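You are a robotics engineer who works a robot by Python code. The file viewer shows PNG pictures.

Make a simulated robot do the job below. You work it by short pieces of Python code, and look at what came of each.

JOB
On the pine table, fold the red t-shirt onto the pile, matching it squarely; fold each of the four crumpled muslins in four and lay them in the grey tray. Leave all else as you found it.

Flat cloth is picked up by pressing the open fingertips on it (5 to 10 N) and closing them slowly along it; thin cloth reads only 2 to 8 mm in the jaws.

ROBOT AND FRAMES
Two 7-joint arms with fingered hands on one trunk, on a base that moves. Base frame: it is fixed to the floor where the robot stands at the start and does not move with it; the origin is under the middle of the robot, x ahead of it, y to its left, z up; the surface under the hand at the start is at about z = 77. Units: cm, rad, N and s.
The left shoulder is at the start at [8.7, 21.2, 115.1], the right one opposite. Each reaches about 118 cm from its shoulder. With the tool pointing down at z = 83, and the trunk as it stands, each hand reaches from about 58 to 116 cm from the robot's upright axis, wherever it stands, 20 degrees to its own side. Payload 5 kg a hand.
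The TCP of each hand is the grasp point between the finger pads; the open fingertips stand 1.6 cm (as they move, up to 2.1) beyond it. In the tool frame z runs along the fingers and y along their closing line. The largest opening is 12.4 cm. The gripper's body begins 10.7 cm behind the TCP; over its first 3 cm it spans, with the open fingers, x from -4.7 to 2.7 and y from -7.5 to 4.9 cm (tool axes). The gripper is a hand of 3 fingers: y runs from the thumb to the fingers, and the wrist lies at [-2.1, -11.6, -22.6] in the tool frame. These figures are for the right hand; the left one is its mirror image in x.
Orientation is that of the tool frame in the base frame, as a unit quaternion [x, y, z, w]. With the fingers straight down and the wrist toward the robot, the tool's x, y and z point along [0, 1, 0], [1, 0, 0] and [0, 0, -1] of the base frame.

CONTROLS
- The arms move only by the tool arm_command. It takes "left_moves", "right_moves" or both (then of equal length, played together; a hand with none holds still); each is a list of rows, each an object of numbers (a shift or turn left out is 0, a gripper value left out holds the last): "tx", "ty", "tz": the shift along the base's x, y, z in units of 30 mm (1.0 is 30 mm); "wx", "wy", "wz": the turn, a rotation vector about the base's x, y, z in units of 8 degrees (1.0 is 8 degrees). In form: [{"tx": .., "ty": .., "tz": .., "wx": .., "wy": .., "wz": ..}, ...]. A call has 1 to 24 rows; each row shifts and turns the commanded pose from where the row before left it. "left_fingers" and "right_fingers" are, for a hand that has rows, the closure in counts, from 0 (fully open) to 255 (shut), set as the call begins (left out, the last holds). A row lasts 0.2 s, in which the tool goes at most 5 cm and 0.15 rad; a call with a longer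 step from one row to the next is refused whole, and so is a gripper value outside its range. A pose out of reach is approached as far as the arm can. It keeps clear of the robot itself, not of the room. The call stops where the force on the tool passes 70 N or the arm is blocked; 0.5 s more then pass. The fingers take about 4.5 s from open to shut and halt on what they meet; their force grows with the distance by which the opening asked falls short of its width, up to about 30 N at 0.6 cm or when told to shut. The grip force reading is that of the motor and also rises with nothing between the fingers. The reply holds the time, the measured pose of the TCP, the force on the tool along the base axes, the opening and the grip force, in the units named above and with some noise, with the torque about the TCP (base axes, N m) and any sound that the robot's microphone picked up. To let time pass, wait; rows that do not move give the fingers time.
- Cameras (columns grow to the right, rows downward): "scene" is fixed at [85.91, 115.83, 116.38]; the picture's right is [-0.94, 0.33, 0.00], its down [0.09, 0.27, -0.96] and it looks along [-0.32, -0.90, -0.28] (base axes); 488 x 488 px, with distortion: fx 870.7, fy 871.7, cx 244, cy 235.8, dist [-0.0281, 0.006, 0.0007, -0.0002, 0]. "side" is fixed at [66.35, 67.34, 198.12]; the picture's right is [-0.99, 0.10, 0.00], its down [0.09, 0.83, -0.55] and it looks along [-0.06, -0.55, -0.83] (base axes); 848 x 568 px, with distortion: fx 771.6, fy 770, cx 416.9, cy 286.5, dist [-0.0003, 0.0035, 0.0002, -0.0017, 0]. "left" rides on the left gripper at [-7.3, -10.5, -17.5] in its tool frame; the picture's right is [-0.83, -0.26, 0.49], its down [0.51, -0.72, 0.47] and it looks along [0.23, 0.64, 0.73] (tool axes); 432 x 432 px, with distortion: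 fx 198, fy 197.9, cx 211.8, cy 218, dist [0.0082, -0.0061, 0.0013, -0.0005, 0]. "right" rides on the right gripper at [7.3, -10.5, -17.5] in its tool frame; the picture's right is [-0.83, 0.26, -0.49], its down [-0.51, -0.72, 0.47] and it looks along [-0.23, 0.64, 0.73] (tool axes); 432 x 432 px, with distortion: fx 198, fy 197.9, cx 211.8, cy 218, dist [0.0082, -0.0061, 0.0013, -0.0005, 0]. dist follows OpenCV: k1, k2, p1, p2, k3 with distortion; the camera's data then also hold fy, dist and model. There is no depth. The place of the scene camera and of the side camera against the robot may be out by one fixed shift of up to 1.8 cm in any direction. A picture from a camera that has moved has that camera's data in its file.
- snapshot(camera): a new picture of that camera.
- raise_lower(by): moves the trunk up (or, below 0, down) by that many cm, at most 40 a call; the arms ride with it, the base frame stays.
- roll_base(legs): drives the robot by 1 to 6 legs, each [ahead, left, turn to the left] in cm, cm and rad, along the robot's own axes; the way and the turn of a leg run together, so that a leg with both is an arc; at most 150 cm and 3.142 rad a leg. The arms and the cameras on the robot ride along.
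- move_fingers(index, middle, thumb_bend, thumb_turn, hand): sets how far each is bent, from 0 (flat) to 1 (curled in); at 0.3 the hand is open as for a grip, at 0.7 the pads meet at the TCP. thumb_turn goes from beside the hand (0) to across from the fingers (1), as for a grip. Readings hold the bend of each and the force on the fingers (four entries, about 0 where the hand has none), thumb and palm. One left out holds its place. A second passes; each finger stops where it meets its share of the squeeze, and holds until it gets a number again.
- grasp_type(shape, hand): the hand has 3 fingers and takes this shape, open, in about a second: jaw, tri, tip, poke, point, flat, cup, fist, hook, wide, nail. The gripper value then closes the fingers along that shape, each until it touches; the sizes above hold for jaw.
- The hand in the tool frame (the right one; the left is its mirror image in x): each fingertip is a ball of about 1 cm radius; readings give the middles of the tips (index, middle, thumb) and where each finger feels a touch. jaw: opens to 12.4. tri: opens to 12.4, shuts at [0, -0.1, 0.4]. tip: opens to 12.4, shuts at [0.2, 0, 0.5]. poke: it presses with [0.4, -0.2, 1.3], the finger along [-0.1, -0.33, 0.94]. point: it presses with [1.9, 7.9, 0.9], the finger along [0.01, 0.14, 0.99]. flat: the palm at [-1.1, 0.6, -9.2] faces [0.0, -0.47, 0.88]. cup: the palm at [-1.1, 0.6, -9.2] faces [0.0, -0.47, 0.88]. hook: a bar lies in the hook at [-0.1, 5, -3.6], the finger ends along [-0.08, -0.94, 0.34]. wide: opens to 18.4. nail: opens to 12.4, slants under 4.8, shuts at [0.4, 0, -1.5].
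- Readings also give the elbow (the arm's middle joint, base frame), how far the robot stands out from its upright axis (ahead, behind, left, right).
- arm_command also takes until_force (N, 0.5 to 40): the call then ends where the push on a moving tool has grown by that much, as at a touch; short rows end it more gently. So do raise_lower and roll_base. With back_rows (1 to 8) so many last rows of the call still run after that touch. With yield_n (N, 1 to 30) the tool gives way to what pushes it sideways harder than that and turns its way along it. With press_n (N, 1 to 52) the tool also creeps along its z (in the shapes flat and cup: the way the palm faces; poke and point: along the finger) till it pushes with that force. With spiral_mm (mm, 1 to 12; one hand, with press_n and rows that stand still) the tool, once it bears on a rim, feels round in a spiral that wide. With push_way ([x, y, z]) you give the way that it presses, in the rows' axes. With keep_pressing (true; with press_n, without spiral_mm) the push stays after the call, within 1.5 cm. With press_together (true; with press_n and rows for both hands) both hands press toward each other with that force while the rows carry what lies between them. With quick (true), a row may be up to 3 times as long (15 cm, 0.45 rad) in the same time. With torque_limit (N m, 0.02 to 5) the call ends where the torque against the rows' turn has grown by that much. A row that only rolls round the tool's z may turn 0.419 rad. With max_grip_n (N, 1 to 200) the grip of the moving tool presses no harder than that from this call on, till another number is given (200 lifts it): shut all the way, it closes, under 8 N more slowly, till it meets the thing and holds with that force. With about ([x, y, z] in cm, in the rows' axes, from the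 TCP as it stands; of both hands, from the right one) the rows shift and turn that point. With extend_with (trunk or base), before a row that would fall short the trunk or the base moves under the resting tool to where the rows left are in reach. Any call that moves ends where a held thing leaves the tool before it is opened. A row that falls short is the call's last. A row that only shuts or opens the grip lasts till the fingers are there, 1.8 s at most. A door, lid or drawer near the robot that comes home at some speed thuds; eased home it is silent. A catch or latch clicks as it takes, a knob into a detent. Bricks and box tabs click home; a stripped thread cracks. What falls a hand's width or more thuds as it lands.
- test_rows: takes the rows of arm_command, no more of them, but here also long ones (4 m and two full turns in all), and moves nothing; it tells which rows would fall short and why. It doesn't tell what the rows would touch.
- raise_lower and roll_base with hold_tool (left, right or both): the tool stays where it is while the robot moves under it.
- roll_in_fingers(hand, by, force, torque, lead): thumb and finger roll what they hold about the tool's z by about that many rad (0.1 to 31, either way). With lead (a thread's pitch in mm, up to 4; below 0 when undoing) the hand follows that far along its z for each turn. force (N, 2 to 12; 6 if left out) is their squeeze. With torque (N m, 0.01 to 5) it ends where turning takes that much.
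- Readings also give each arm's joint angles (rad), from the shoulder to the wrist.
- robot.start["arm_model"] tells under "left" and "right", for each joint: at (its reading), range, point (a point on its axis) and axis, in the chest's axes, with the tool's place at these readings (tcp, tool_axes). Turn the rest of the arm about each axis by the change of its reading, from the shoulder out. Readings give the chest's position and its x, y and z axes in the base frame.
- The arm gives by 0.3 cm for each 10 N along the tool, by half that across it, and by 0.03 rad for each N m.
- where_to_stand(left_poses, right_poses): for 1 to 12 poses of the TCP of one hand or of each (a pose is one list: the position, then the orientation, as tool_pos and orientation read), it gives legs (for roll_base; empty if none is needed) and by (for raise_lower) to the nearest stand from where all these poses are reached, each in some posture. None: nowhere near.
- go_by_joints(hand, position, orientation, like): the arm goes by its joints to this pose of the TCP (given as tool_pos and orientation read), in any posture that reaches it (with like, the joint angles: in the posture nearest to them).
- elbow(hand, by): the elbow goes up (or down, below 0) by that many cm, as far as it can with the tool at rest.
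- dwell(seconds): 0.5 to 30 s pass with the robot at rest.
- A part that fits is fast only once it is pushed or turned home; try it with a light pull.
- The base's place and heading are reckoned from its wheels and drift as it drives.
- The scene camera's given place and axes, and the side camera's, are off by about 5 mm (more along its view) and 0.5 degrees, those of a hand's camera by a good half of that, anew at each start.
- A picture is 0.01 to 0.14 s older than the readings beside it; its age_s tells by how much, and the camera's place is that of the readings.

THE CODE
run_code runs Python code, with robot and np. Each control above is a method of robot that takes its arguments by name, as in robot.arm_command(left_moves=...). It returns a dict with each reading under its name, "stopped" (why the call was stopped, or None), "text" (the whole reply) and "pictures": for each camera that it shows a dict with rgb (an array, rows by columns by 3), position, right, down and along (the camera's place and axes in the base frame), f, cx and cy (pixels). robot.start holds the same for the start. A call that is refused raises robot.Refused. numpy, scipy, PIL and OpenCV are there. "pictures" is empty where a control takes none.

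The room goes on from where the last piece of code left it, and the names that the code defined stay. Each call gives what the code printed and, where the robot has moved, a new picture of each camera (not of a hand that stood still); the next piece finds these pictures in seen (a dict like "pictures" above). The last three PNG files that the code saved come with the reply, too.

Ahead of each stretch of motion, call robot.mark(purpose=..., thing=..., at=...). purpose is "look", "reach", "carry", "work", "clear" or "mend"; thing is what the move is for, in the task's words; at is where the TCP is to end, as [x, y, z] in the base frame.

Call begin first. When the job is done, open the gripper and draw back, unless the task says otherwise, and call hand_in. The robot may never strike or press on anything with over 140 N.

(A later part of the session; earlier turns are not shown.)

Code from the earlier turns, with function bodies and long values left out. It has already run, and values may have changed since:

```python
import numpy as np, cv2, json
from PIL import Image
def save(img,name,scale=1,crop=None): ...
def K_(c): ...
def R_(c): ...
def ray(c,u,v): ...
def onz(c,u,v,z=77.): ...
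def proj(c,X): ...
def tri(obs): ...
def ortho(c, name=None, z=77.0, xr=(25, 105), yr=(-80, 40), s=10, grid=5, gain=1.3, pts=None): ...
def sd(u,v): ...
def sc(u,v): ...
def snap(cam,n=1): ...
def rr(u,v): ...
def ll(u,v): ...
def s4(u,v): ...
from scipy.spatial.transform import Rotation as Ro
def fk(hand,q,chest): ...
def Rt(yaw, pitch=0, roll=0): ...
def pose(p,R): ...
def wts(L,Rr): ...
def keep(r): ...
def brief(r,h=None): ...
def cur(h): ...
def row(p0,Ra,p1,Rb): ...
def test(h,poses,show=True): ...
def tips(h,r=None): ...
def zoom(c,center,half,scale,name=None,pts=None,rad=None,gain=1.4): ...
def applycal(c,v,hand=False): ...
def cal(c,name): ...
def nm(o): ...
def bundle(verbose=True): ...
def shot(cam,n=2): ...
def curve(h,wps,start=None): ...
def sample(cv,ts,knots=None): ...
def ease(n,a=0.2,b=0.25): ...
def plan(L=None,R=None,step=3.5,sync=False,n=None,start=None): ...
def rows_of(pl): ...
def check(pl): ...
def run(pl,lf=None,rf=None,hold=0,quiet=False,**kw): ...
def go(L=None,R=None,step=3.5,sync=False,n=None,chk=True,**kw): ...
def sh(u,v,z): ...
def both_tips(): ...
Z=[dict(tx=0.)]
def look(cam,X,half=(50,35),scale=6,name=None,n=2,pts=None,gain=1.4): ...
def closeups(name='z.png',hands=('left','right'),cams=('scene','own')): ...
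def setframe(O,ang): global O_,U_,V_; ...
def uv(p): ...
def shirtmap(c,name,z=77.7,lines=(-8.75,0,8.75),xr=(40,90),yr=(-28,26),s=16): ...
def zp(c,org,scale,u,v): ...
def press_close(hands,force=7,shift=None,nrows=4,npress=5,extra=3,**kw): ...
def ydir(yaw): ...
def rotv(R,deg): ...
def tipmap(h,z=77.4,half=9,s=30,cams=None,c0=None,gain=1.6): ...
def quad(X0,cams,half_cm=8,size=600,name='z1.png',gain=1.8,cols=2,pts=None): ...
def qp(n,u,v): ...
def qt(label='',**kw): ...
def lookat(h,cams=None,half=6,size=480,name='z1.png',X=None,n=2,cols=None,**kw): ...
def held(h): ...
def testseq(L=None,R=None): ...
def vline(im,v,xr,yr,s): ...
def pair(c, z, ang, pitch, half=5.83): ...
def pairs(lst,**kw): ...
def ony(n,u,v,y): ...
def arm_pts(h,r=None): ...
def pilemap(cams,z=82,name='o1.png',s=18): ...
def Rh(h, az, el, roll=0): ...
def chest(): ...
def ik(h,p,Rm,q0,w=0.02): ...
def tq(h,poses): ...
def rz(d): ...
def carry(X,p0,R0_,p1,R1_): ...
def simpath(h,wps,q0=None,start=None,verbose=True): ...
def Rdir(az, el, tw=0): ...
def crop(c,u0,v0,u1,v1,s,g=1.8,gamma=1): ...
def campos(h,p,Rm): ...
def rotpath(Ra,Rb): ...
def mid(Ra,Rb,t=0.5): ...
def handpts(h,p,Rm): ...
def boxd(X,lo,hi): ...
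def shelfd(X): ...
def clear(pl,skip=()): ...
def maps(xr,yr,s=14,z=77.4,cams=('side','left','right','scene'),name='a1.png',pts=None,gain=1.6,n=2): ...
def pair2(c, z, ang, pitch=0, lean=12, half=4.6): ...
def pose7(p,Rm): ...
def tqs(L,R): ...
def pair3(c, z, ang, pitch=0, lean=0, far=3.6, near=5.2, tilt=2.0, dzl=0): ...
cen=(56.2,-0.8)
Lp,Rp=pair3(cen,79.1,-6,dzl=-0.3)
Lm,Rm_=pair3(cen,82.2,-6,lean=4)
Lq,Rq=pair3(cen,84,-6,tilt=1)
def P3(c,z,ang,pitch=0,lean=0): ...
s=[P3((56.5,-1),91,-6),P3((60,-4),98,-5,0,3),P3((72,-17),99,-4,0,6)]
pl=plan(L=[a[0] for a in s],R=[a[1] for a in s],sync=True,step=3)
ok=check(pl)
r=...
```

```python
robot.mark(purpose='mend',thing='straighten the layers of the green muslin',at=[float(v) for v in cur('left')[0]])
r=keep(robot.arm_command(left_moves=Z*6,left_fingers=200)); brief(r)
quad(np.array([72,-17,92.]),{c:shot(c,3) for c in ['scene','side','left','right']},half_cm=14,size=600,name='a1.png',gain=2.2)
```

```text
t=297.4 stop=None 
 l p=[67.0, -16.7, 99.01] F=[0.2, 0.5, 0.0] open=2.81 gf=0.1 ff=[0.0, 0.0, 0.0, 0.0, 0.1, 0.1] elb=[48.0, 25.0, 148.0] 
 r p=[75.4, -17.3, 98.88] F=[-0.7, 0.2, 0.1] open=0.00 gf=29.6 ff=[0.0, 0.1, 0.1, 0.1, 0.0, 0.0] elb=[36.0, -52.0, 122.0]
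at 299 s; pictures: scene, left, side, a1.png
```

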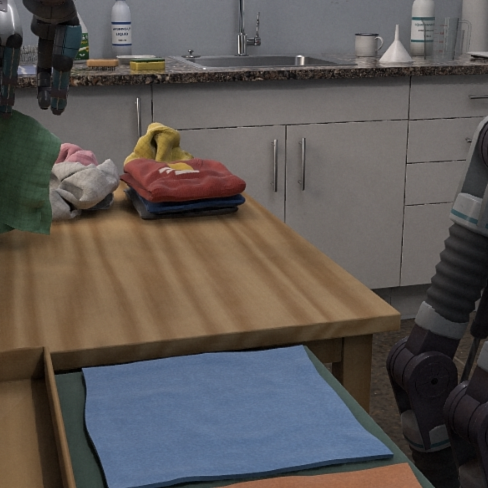

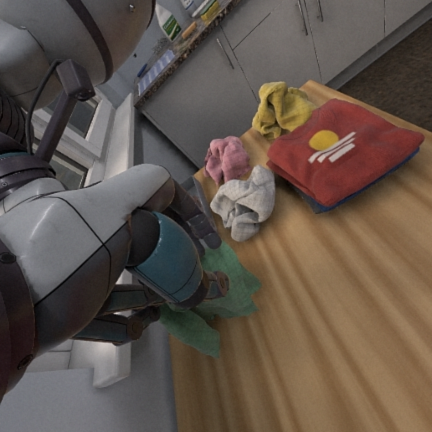

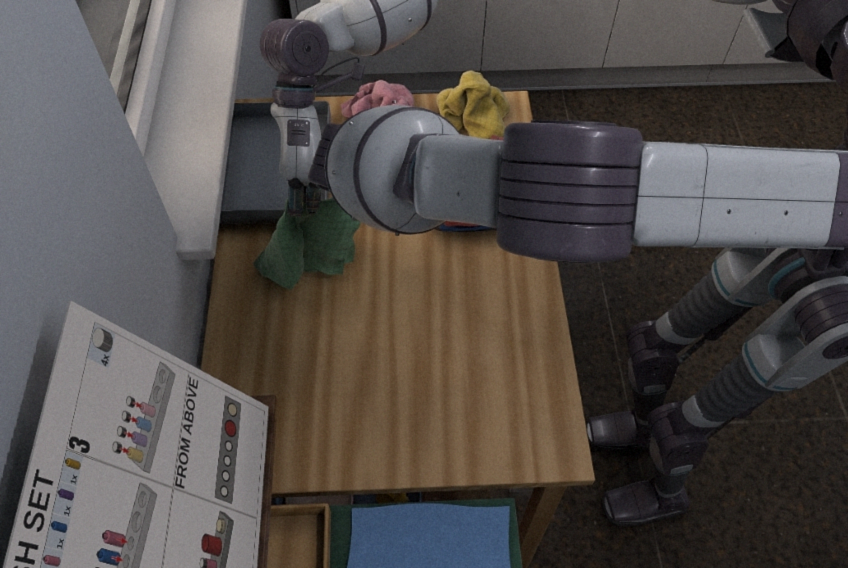

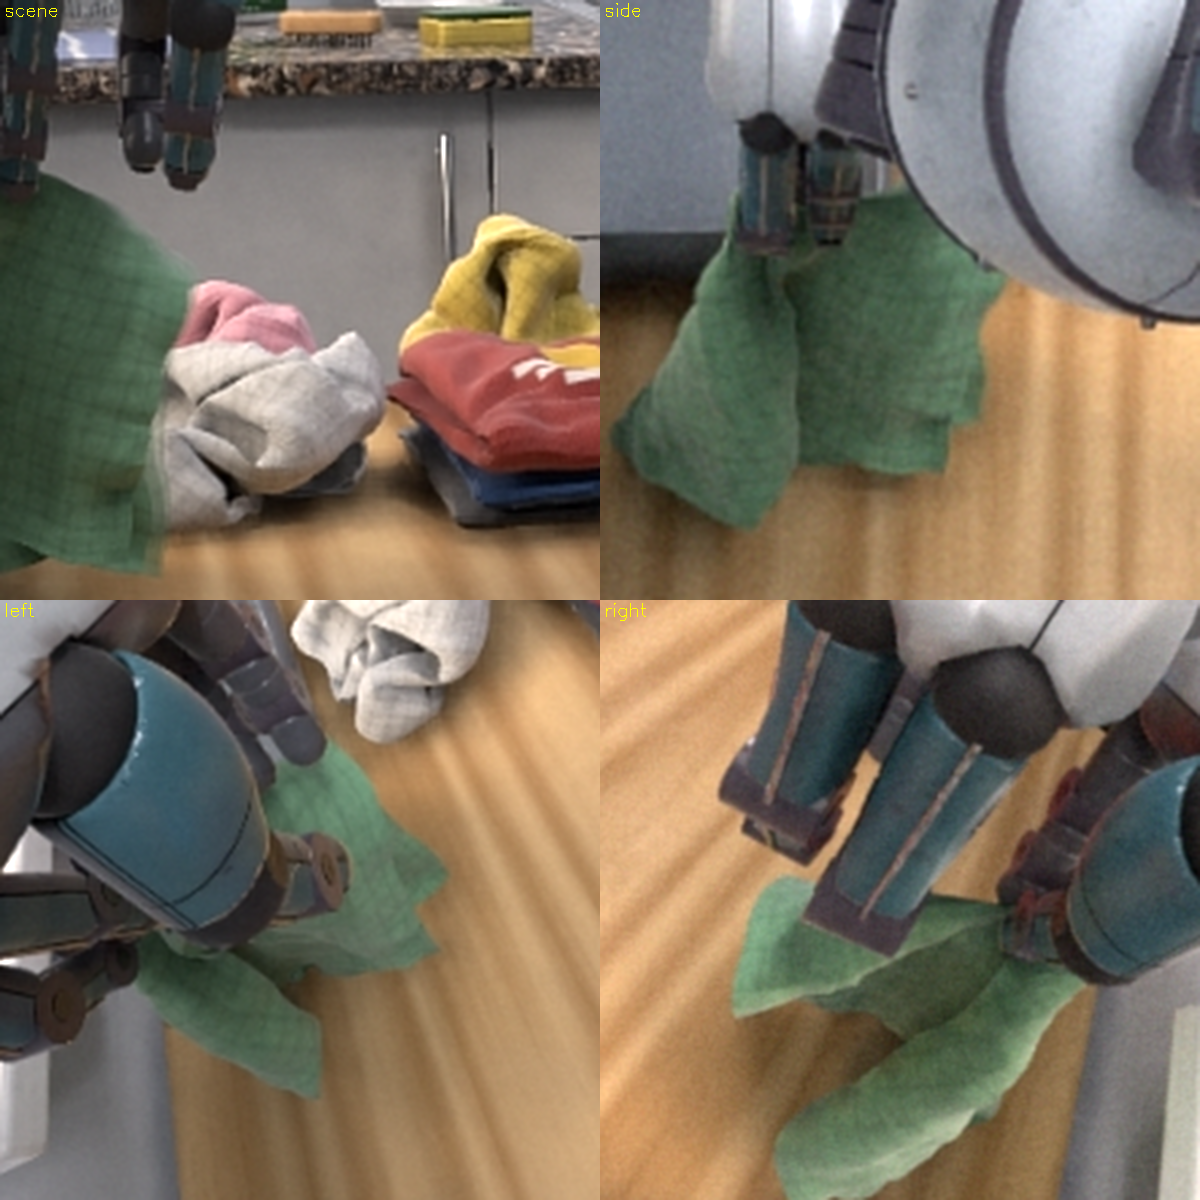

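```python
for _ in range(2): shot('scene',3)
quad(np.array([70,-17,92.]),{c:shot(c,4) for c in ['scene','side','left','right']},half_cm=11,size=700,name='a1.png',gain=2.4)
```

```text
at 299 s; pictures: a1.png
```

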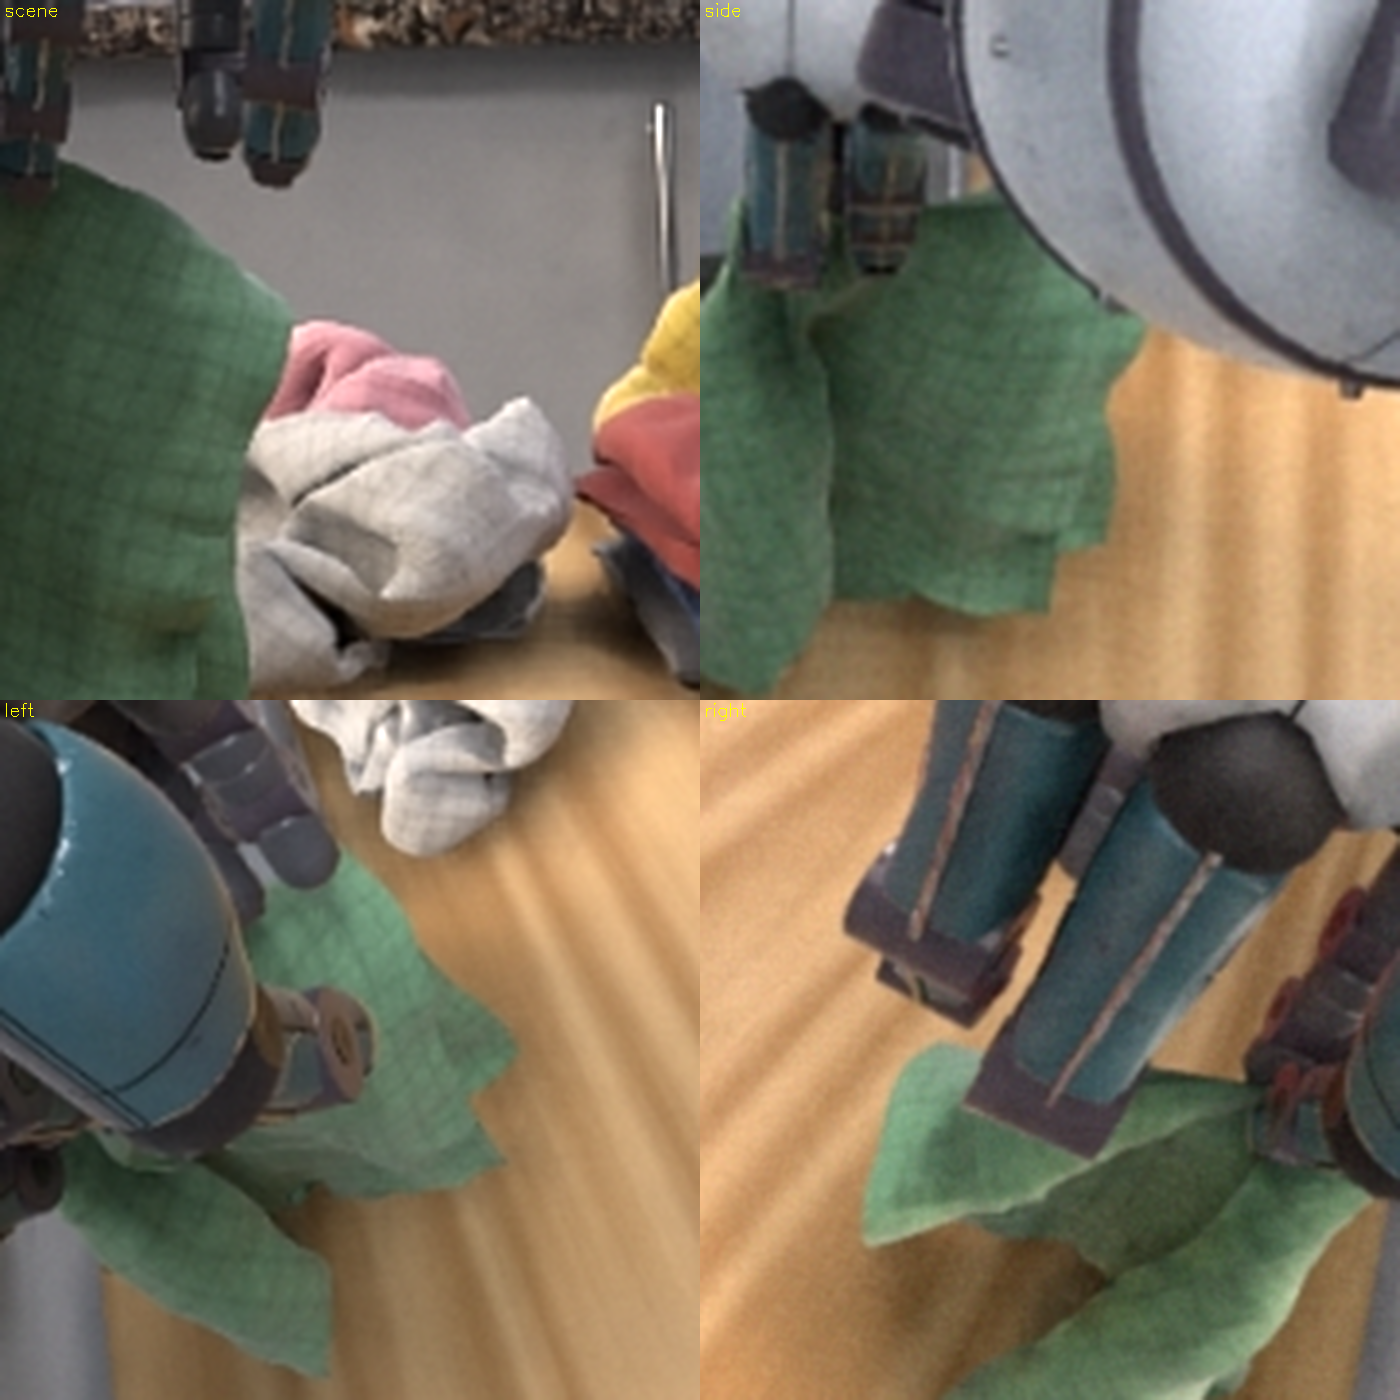

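```python
E1=qt('ridge end',scene=(291,315),left=(345,852),right=(935,1045))
E2=qt('edge pt',scene=(290,335),side=(1145,325),left=(350,855))
A_=qt('A outer',side=(1050,612),left=(505,1163))
D_=qt('D inner',side=(1103,547),left=(517,1050))
qt('ridge mid',scene=(165,205),right=(1150,1072))
qt('far lobe +y',side=(765,695),left=(325,1375))
print(np.linalg.norm(E1-A_),np.linalg.norm(E1-D_),np.linalg.norm(E1-cur('right')[0]))
for nm,uv_ in [('B?',(875,1245)),('C?',(975,1225)),('x',(1100,1280))]:
    c,u,v=qp('right',*uv_); print(nm,[onz(c,u,v,z).round(1).tolist() for z in (90,87,84,81)])
quad(np.array([72,-18,88.]),{c:shot(c,4) for c in ['scene','side','left','right']},half_cm=15,size=700,name='a1.png',gain=2.4)
```

```text
ridge end [ 66.62 -20.26  93.77] [1.3  1.5  1.11]
edge pt [ 66.87 -20.84  91.66] [0.27 2.14 2.11]
A outer [ 71.09 -15.51  80.04] [0.04 0.04]
D inner [ 69.27 -20.08  77.13] [0.03 0.03]
ridge mid [ 71.13 -18.39  96.6 ] [0.54 0.54]
far lobe +y [ 80.34 -11.74  82.24] [0.04 0.04]
15.200536174753829 16.850652806345515 10.581214486059718
B? [[68.3, -23.2, 90.0], [68.6, -22.7, 87.0], [68.9, -22.1, 84.0], [69.3, -21.5, 81.0]]
C? [[70.5, -21.9, 90.0], [71.1, -21.1, 87.0], [71.7, -20.4, 84.0], [72.2, -19.7, 81.0]]
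x [[74.7, -22.0, 90.0], [75.8, -21.3, 87.0], [76.9, -20.6, 84.0], [78.0, -19.9, 81.0]]
at 299 s; pictures: a1.png
```

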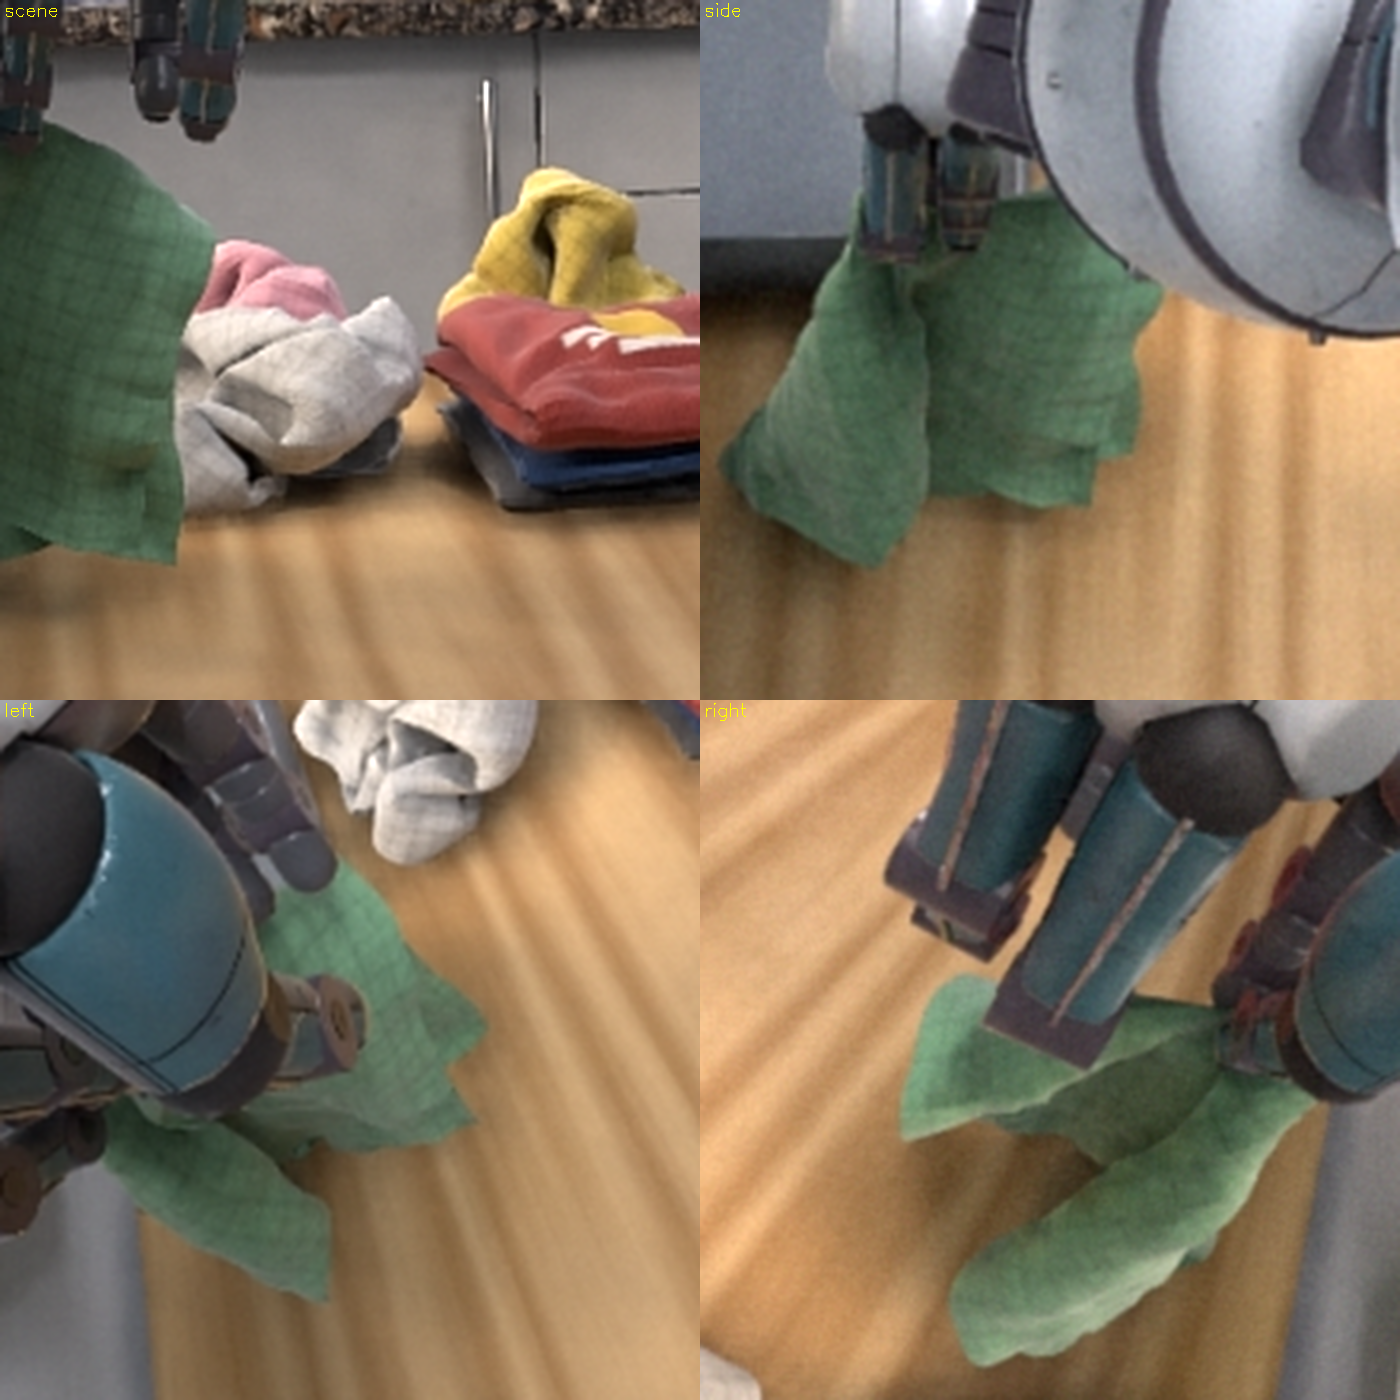

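```python
K1=qt('c1',scene=(176,565),side=(1135,452),left=(487,1025))
K1b=qt('c1 scene/side',scene=(176,565),side=(1135,452))
K2b=qt('c2 scene/side',scene=(176,565),side=(1092,505))
K2=qt('c2',scene=(143,560),side=(1092,505),left=(477,1123))
K3=qt('c1 scene/left',scene=(176,565),left=(487,1025))
K4=qt('c1 side/right',side=(1135,452),right=(905,1138))
K5=qt('c1 left/right',left=(487,1025),right=(905,1138))
E1=qt('ridge end s/r',scene=(216,238),right=(955,977))
E2=qt('ridge end s/l',scene=(216,238),left=(340,860))
E3=qt('ridge end s/side',scene=(214,258),side=(1162,290))
E4=qt('B',left=(340,860),right=(905,1138))
cams={c:shot(c,8) for c in ['scene','side','left','right']}
Image.fromarray(np.hstack([crop(cams['scene'],0,100,70,245,7,3.2),crop(cams['side'],290,190,370,335,7,3.2),crop(cams['left'],190,215,280,360,7,2.6)])).save('a1.png')
```

```text
c1 [ 69.06 -19.89  77.78] [0.07 0.05 0.09]
c1 scene/side [ 69.11 -19.8   77.84] [0.02 0.02]
c2 scene/side [ 70.37 -15.98  79.08] [0.78 0.78]
c2 [ 71.12 -15.7   79.47] [0.15 0.18 0.15]
c1 scene/left [ 69.05 -19.91  77.79] [0.08 0.08]
c1 side/right [ 69.3  -20.73  76.57] [0.17 0.17]
c1 left/right [ 69.51 -20.62  75.84] [0.03 0.03]
ridge end s/r [ 66.77 -18.69  92.62] [0. 0.]
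ridge end s/l [ 66.72 -23.09  92.18] [0.63 0.63]
ridge end s/side [ 67.06 -17.89  91.91] [0.05 0.05]
B [ 67.73 -23.64  91.85] [0.25 0.25]
at 299 s; pictures: a1.png
```

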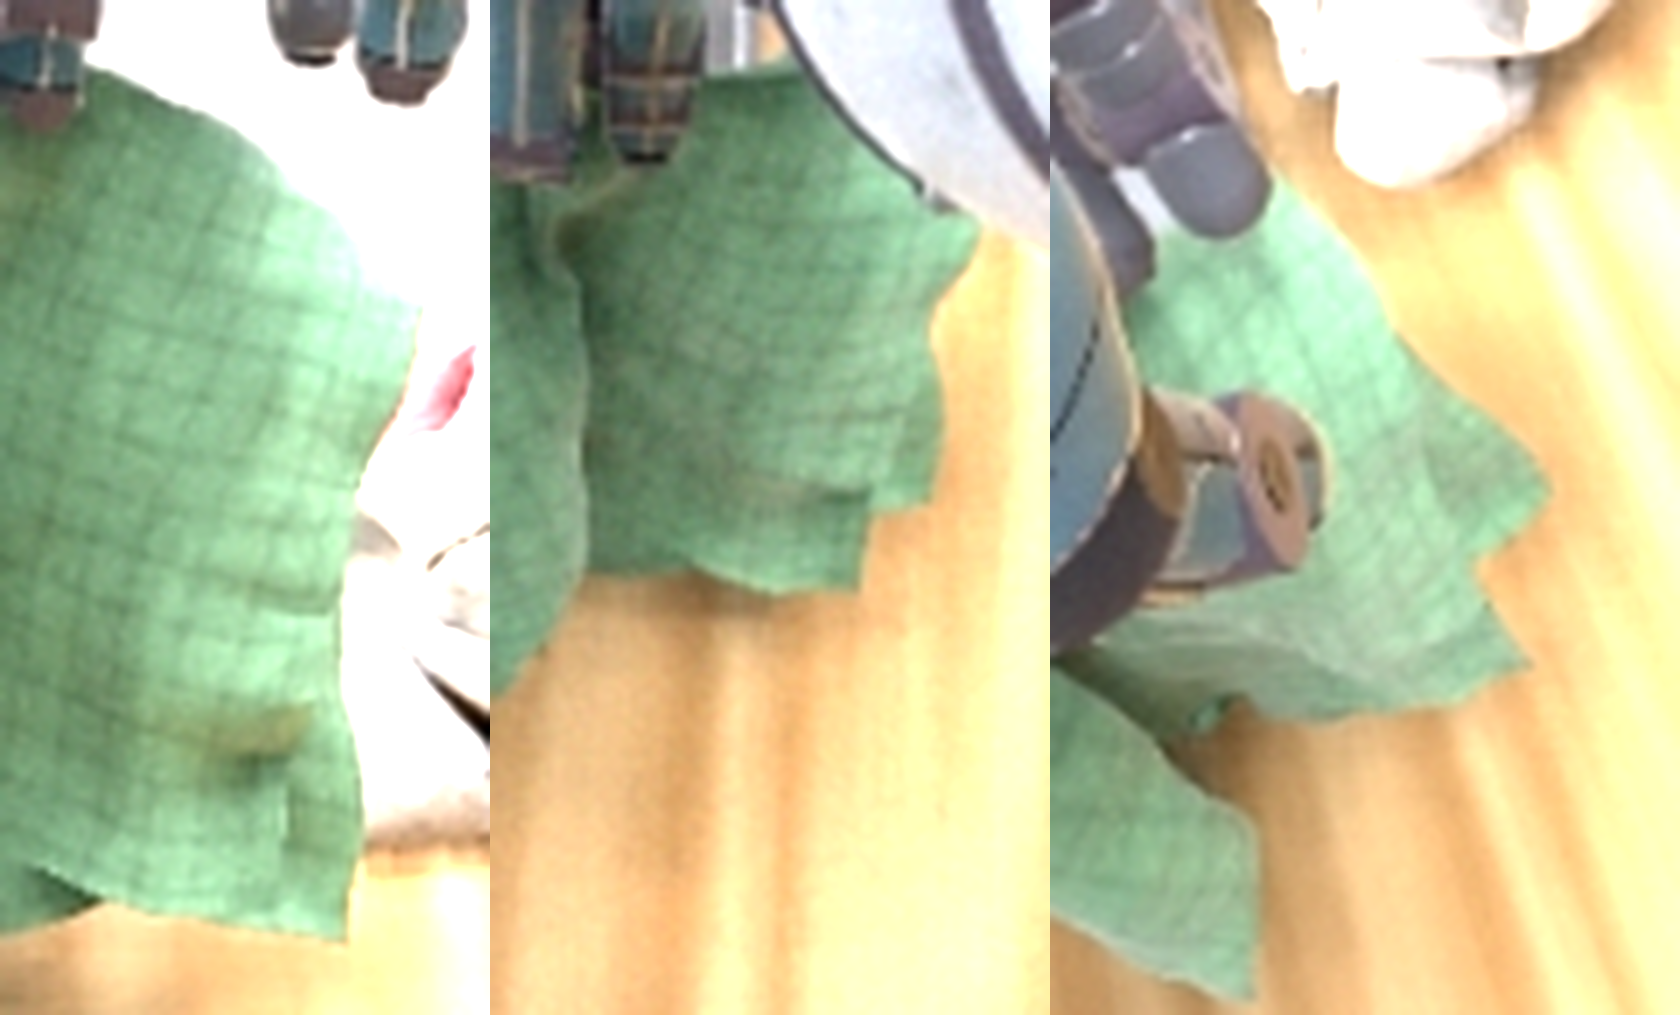

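```python
pR,RR=cur('right'); Eend=np.array([67,-21.2,92.9]); top0=pR+[0,0,-0.3]
u=(top0-Eend)/np.linalg.norm(top0-Eend); yv=np.cross(u,[0,0,1.]); yv/=np.linalg.norm(yv)   # thumb->fingers (toward -y)
zt=np.cross(u,yv); Rl=np.stack([u,yv,zt],1); print(np.linalg.det(Rl),Rl.round(2))
Rl=Rl@Ro.from_euler('x',6,degrees=True).as_matrix(); print(Rl[:,1].round(2))
gl=top0-8.0*u+1.5*zt+0.1*yv; print(gl,np.linalg.norm(gl-pR))
pl=plan(L=[(gl-4.2*zt,Rl),(gl,Rl)],step=1.6); ok=check(pl); print(len(pl['left'][0]))
robot.mark(purpose='mend',thing='crease of the green muslin',at=[float(v) for v in gl])
if ok: r=run(pl,lf=110)
quad(np.array([70,-19,92.]),{c:shot(c,2) for c in ['scene','side','left','right']},half_cm=11,size=600,name='a1.png',gain=2.4,pts=tips('left'))
```

```text
1.0000000000000002 [[ 0.77  0.42  0.47]
 [ 0.36 -0.91  0.22]
 [ 0.52  0.   -0.85]]
[ 0.47 -0.88 -0.09]
[ 69.96799514 -19.93225475  93.11881349] 8.344262214532602
18
t=305.1 stop=None 
 l p=[69.99, -19.83, 93.16] F=[0.1, 0.6, 0.5] open=6.77 gf=0.0 ff=[0.0, 0.0, 0.0, 0.1, 0.1, 0.0] elb=[38.0, 23.0, 104.0]
at 305 s; pictures: scene, left, side, a1.png
```

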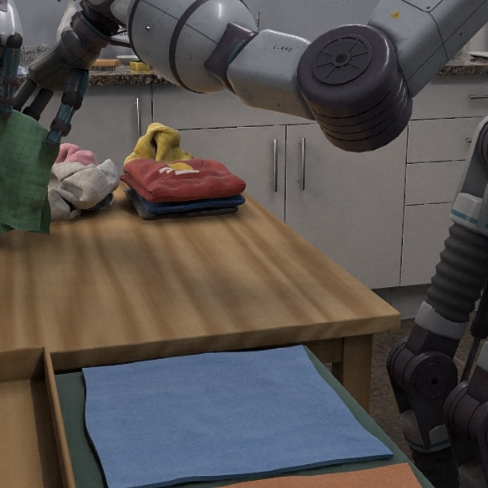

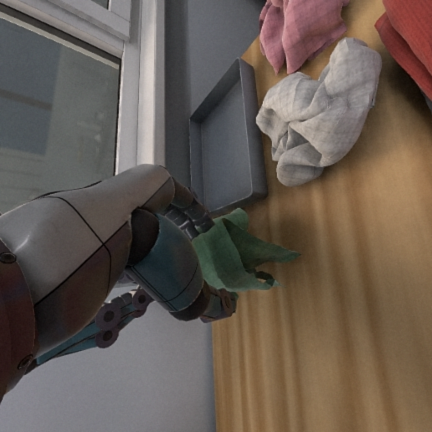

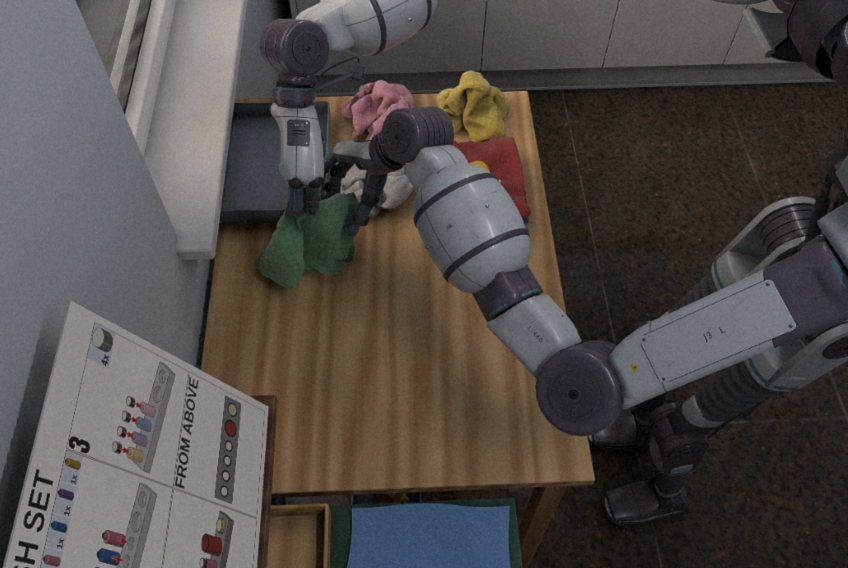

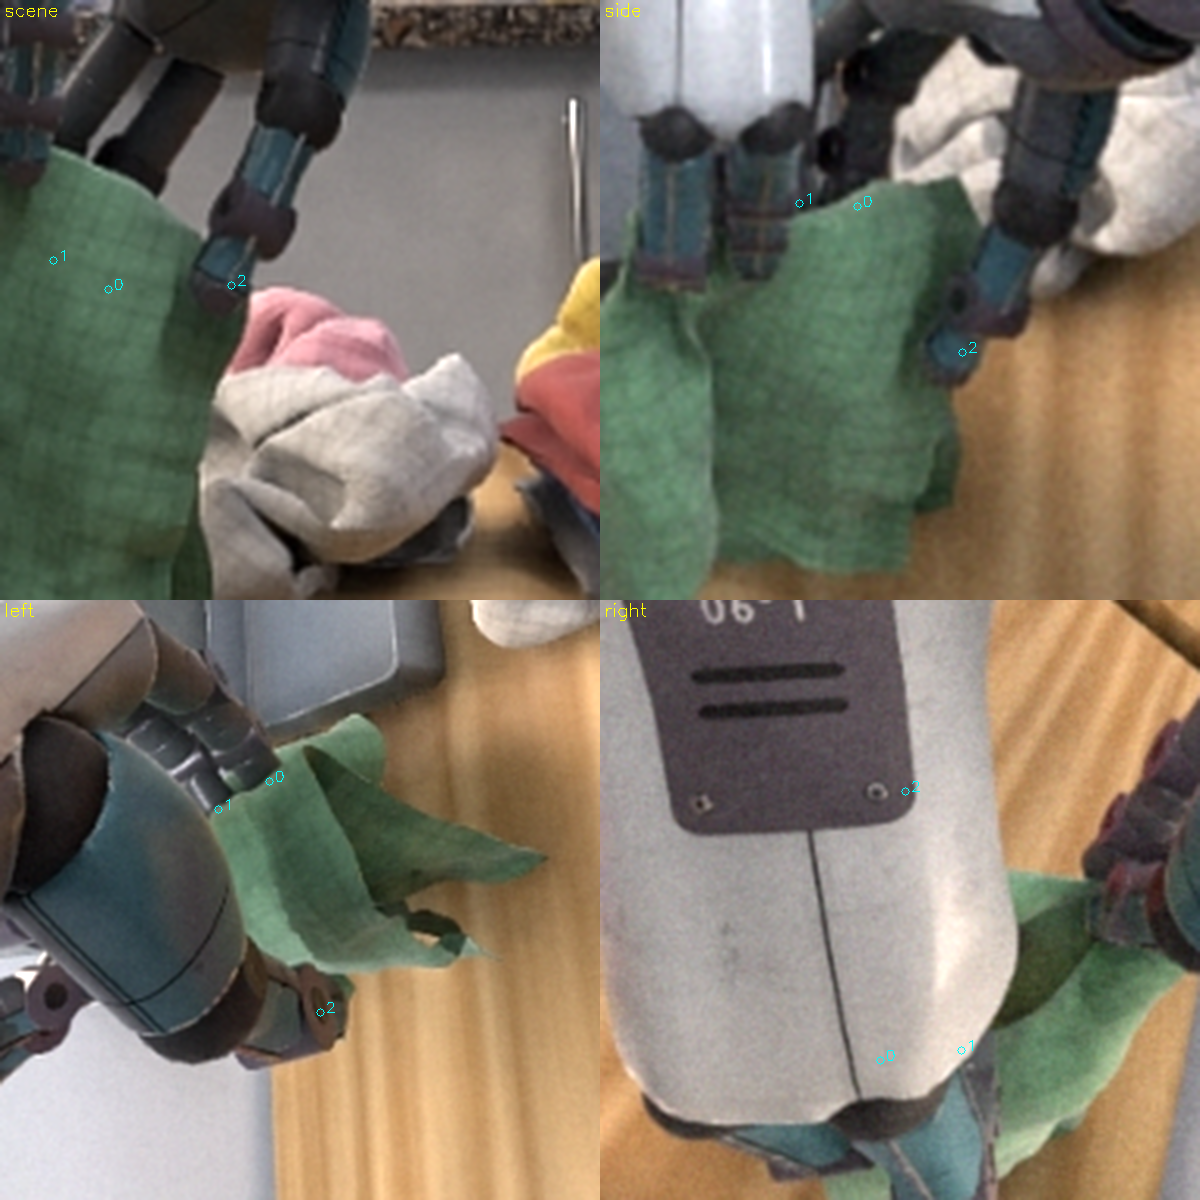

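```python
cams={c:shot(c,8) for c in ['scene','side','left']}
quad(np.array([68.5,-19.5,86.5]),cams,half_cm=10.5,size=900,name='a1.png',gain=2.8,cols=3)
```

```text
at 305 s; pictures: none, as the robot has not moved
```

View a1.png

```text
The path a1.png is not an absolute path, it should start with `/`. Maybe you meant /a1.png?
```

```python
quad(np.array([68.5,-19.5,86.5]),cams,half_cm=10.5,size=800,name='a2.png',gain=2.8,cols=2)
import os; print(os.getcwd())
```

```text
/workdir/runs/start0
at 305 s; pictures: a2.png
```

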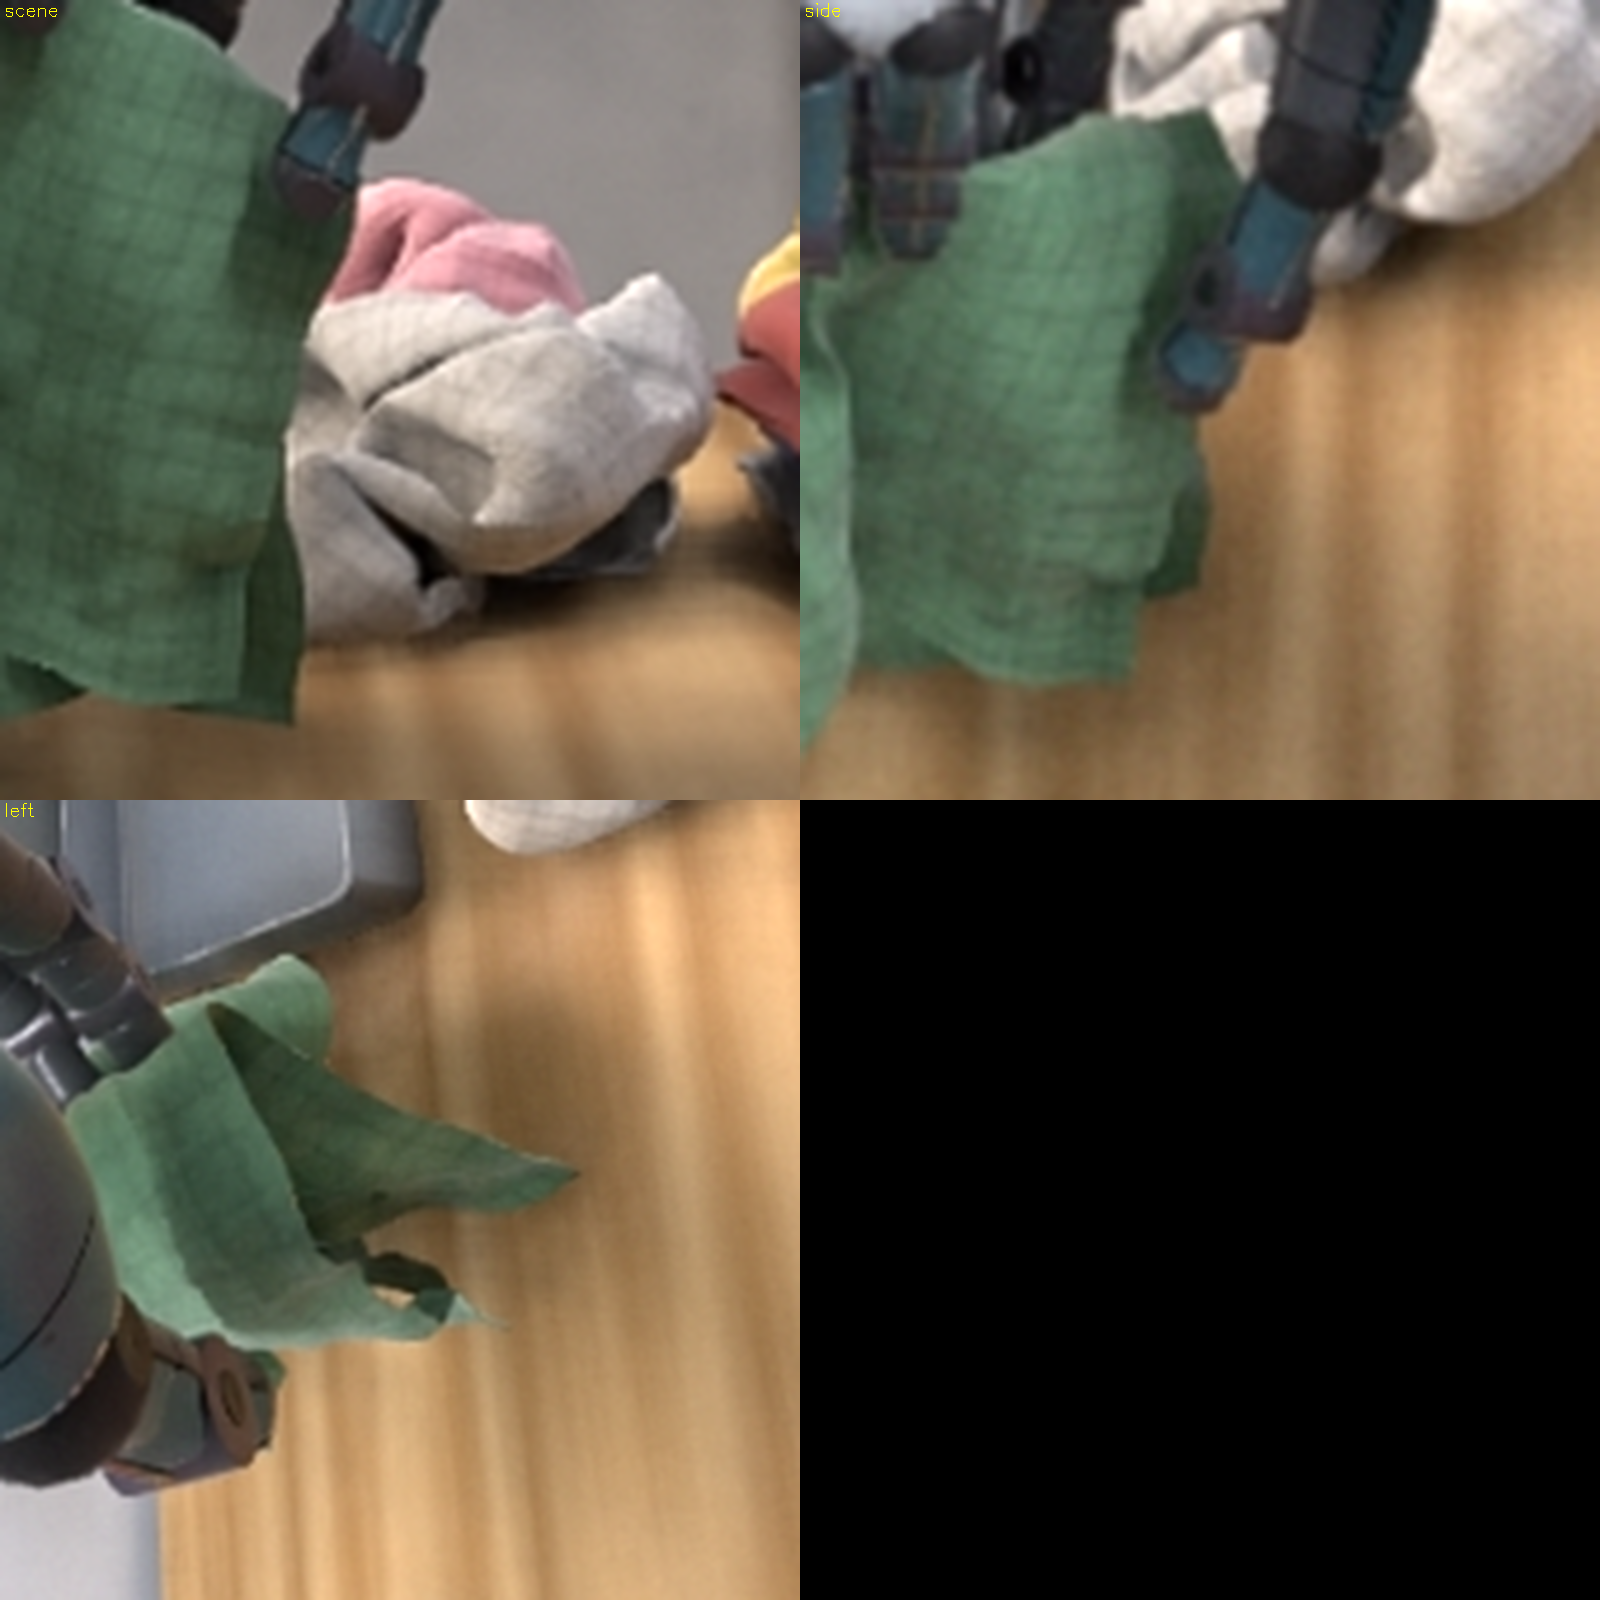

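```python
c1=qt('c1',scene=(293,724),side=(1198,585),left=(580,1173))
c2=qt('c2',scene=(238,698),side=(1130,680),left=(510,1327))
s1=qt('-y shoulder',side=(1208,110),left=(210,1003))
s2=qt('+y shoulder',scene=(355,205),left=(285,1170))
s2b=qt('+y shoulder',scene=(355,205),left=(268,1130))
k=qt('kink',scene=(305,345),left=(315,1245))
k2=qt('kink2',scene=(248,565),side=(1148,575),left=(445,1322))
k3=qt('kink3',scene=(285,440),left=(362,1270))
T=tips('left'); print(T)
print(np.linalg.norm(c1-s1),np.linalg.norm(s1-s2),np.linalg.norm(s2-k)+np.linalg.norm(k-k3)+np.linalg.norm(k3-k2)+np.linalg.norm(k2-c2))
```

```text
c1 [ 69.12 -20.17  77.73] [0.14 0.1  0.21]
c2 [ 71.06 -15.72  79.86] [0.05 0.06 0.09]
-y shoulder [ 67.71 -24.21  92.78] [0.1 0.1]
+y shoulder [ 66.95 -20.32  91.71] [0.16 0.16]
+y shoulder [ 66.98 -21.17  91.73] [0.38 0.38]
kink [ 68.91 -18.58  88.75] [0.54 0.54]
kink2 [ 70.45 -16.36  83.34] [0.17 0.21 0.13]
kink3 [ 69.67 -17.82  86.46] [0.55 0.55]
[[ 71.51263024 -23.90620854  91.86361229]
 [ 73.52291226 -23.10643274  93.19767558]
 [ 68.03356814 -15.65646856  93.19177535]]
15.64647564149831 4.105435421486984 13.605733153780672
at 305 s; pictures: none, as the robot has not moved
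```

```python
pL,RL=cur('left'); RL2=RL@Ro.from_euler('x',7,degrees=True).as_matrix(); print(RL2[:,1].round(2))
pl=plan(L=[(pL+0.7*yv,RL2)],n=3); r=run(pl,lf=255,hold=9)
print(r['left_fingertips'])
quad(np.array([70,-19,90.]),{c:shot(c,2) for c in ['scene','side','left','right']},half_cm=12,size=600,name='a1.png',gain=2.4)
```

```text
[ 0.51 -0.84 -0.19]
t=308.1 stop=None 
 l p=[70.38, -20.38, 93.22] F=[0.3, 0.7, 0.6] open=0.00 gf=16.0 ff=[0.0, 0.1, 0.0, 0.0, 0.0, 0.0] elb=[39.0, 20.0, 106.0]
[[-0.87, 0.56, 0.56], [1.59, 0.24, 0.58], [-0.04, -1.24, 0.5]]
at 309 s; pictures: scene, left, side, a1.png
```

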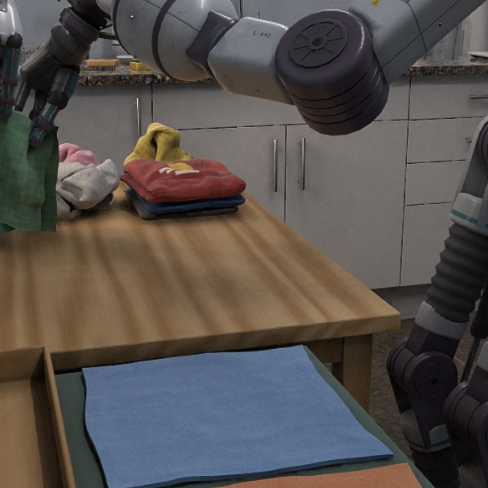

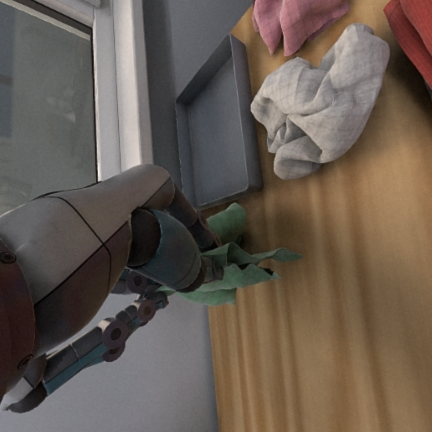

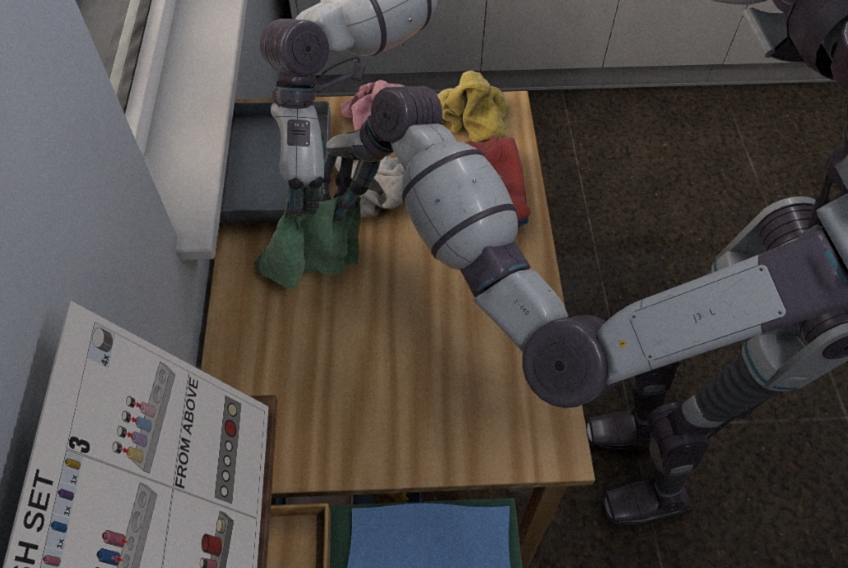

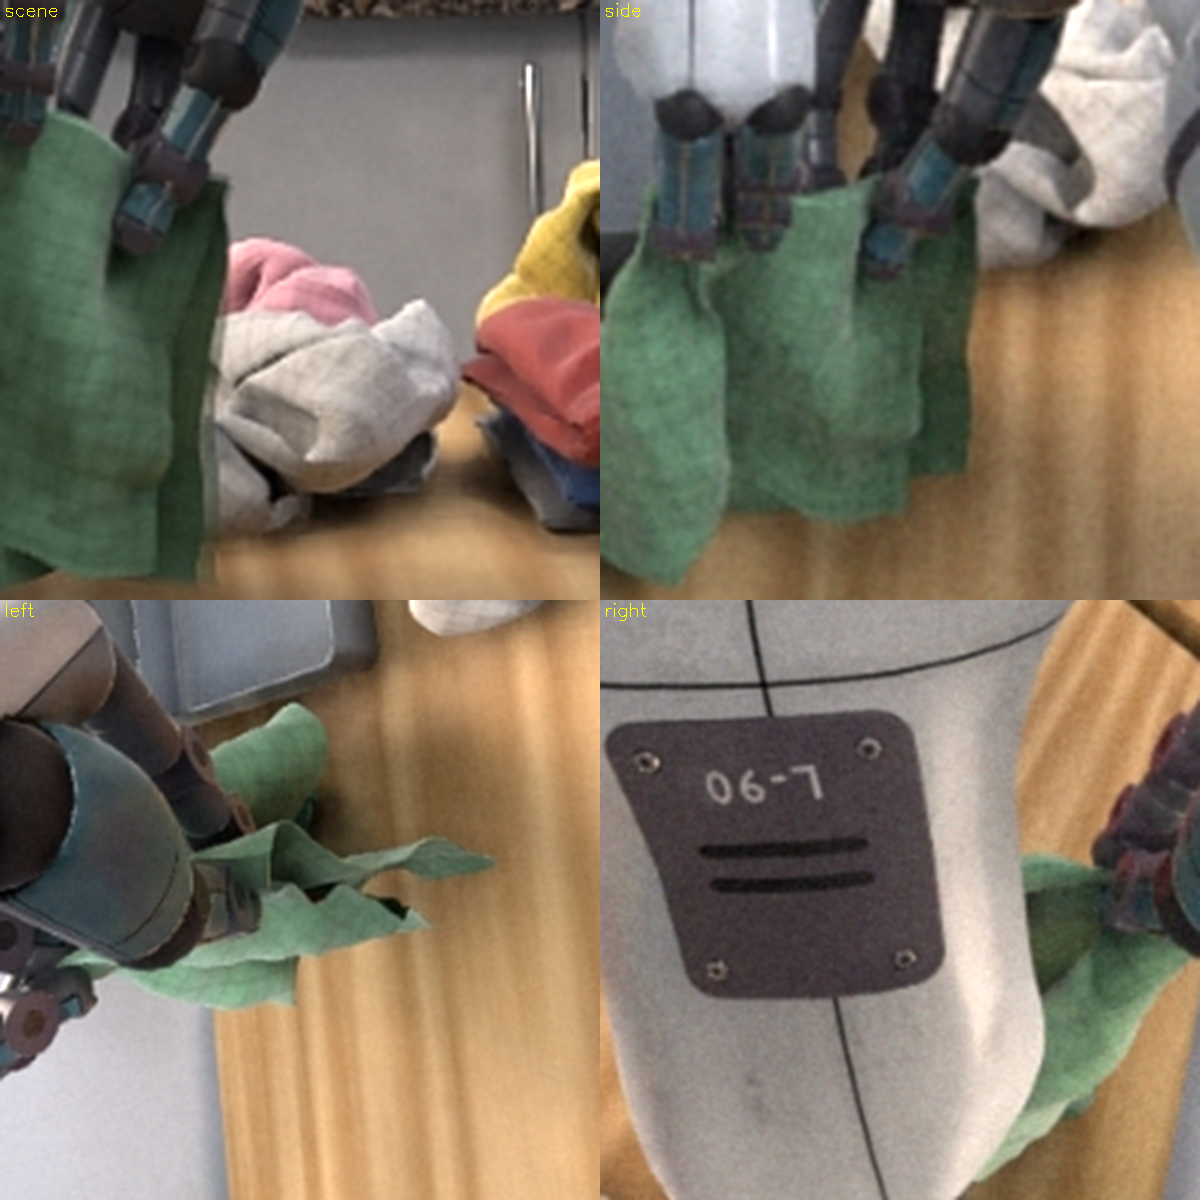

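```python
pR,RR=cur('right'); pL,RL=cur('left')
Lp,_=P3((72,-17),99,-4,0,8)
tgt=pR+np.array([-8.05,0.55,-1.2]); m=pR+(pL+tgt-2*pR)/np.linalg.norm(pL+tgt-2*pR)*8.15
r=go(L=[m,(tgt,Lp[1])],step=1.5,hold=4); brief(r,'right')
quad(np.array([72,-17,90.]),{c:shot(c,2) for c in ['scene','side','left','right']},half_cm=13,size=640,name='a1.png',gain=2.4)
```

```text
t=311.1 stop=None 
 l p=[67.24, -16.86, 97.56] F=[8.1, -1.9, -1.8] open=0.00 gf=30.2 ff=[0.0, 0.0, 0.0, 0.0, 0.1, 0.0] elb=[39.0, 27.0, 106.0]
t=311.1 stop=None 
 r p=[75.19, -17.18, 98.94] F=[-8.5, 2.9, 2.0] open=0.00 gf=30.3 ff=[0.0, 0.0, 0.0, 0.0, 0.0, 0.0] elb=[36.0, -52.0, 122.0]
at 311 s; pictures: scene, left, side, a1.png
```

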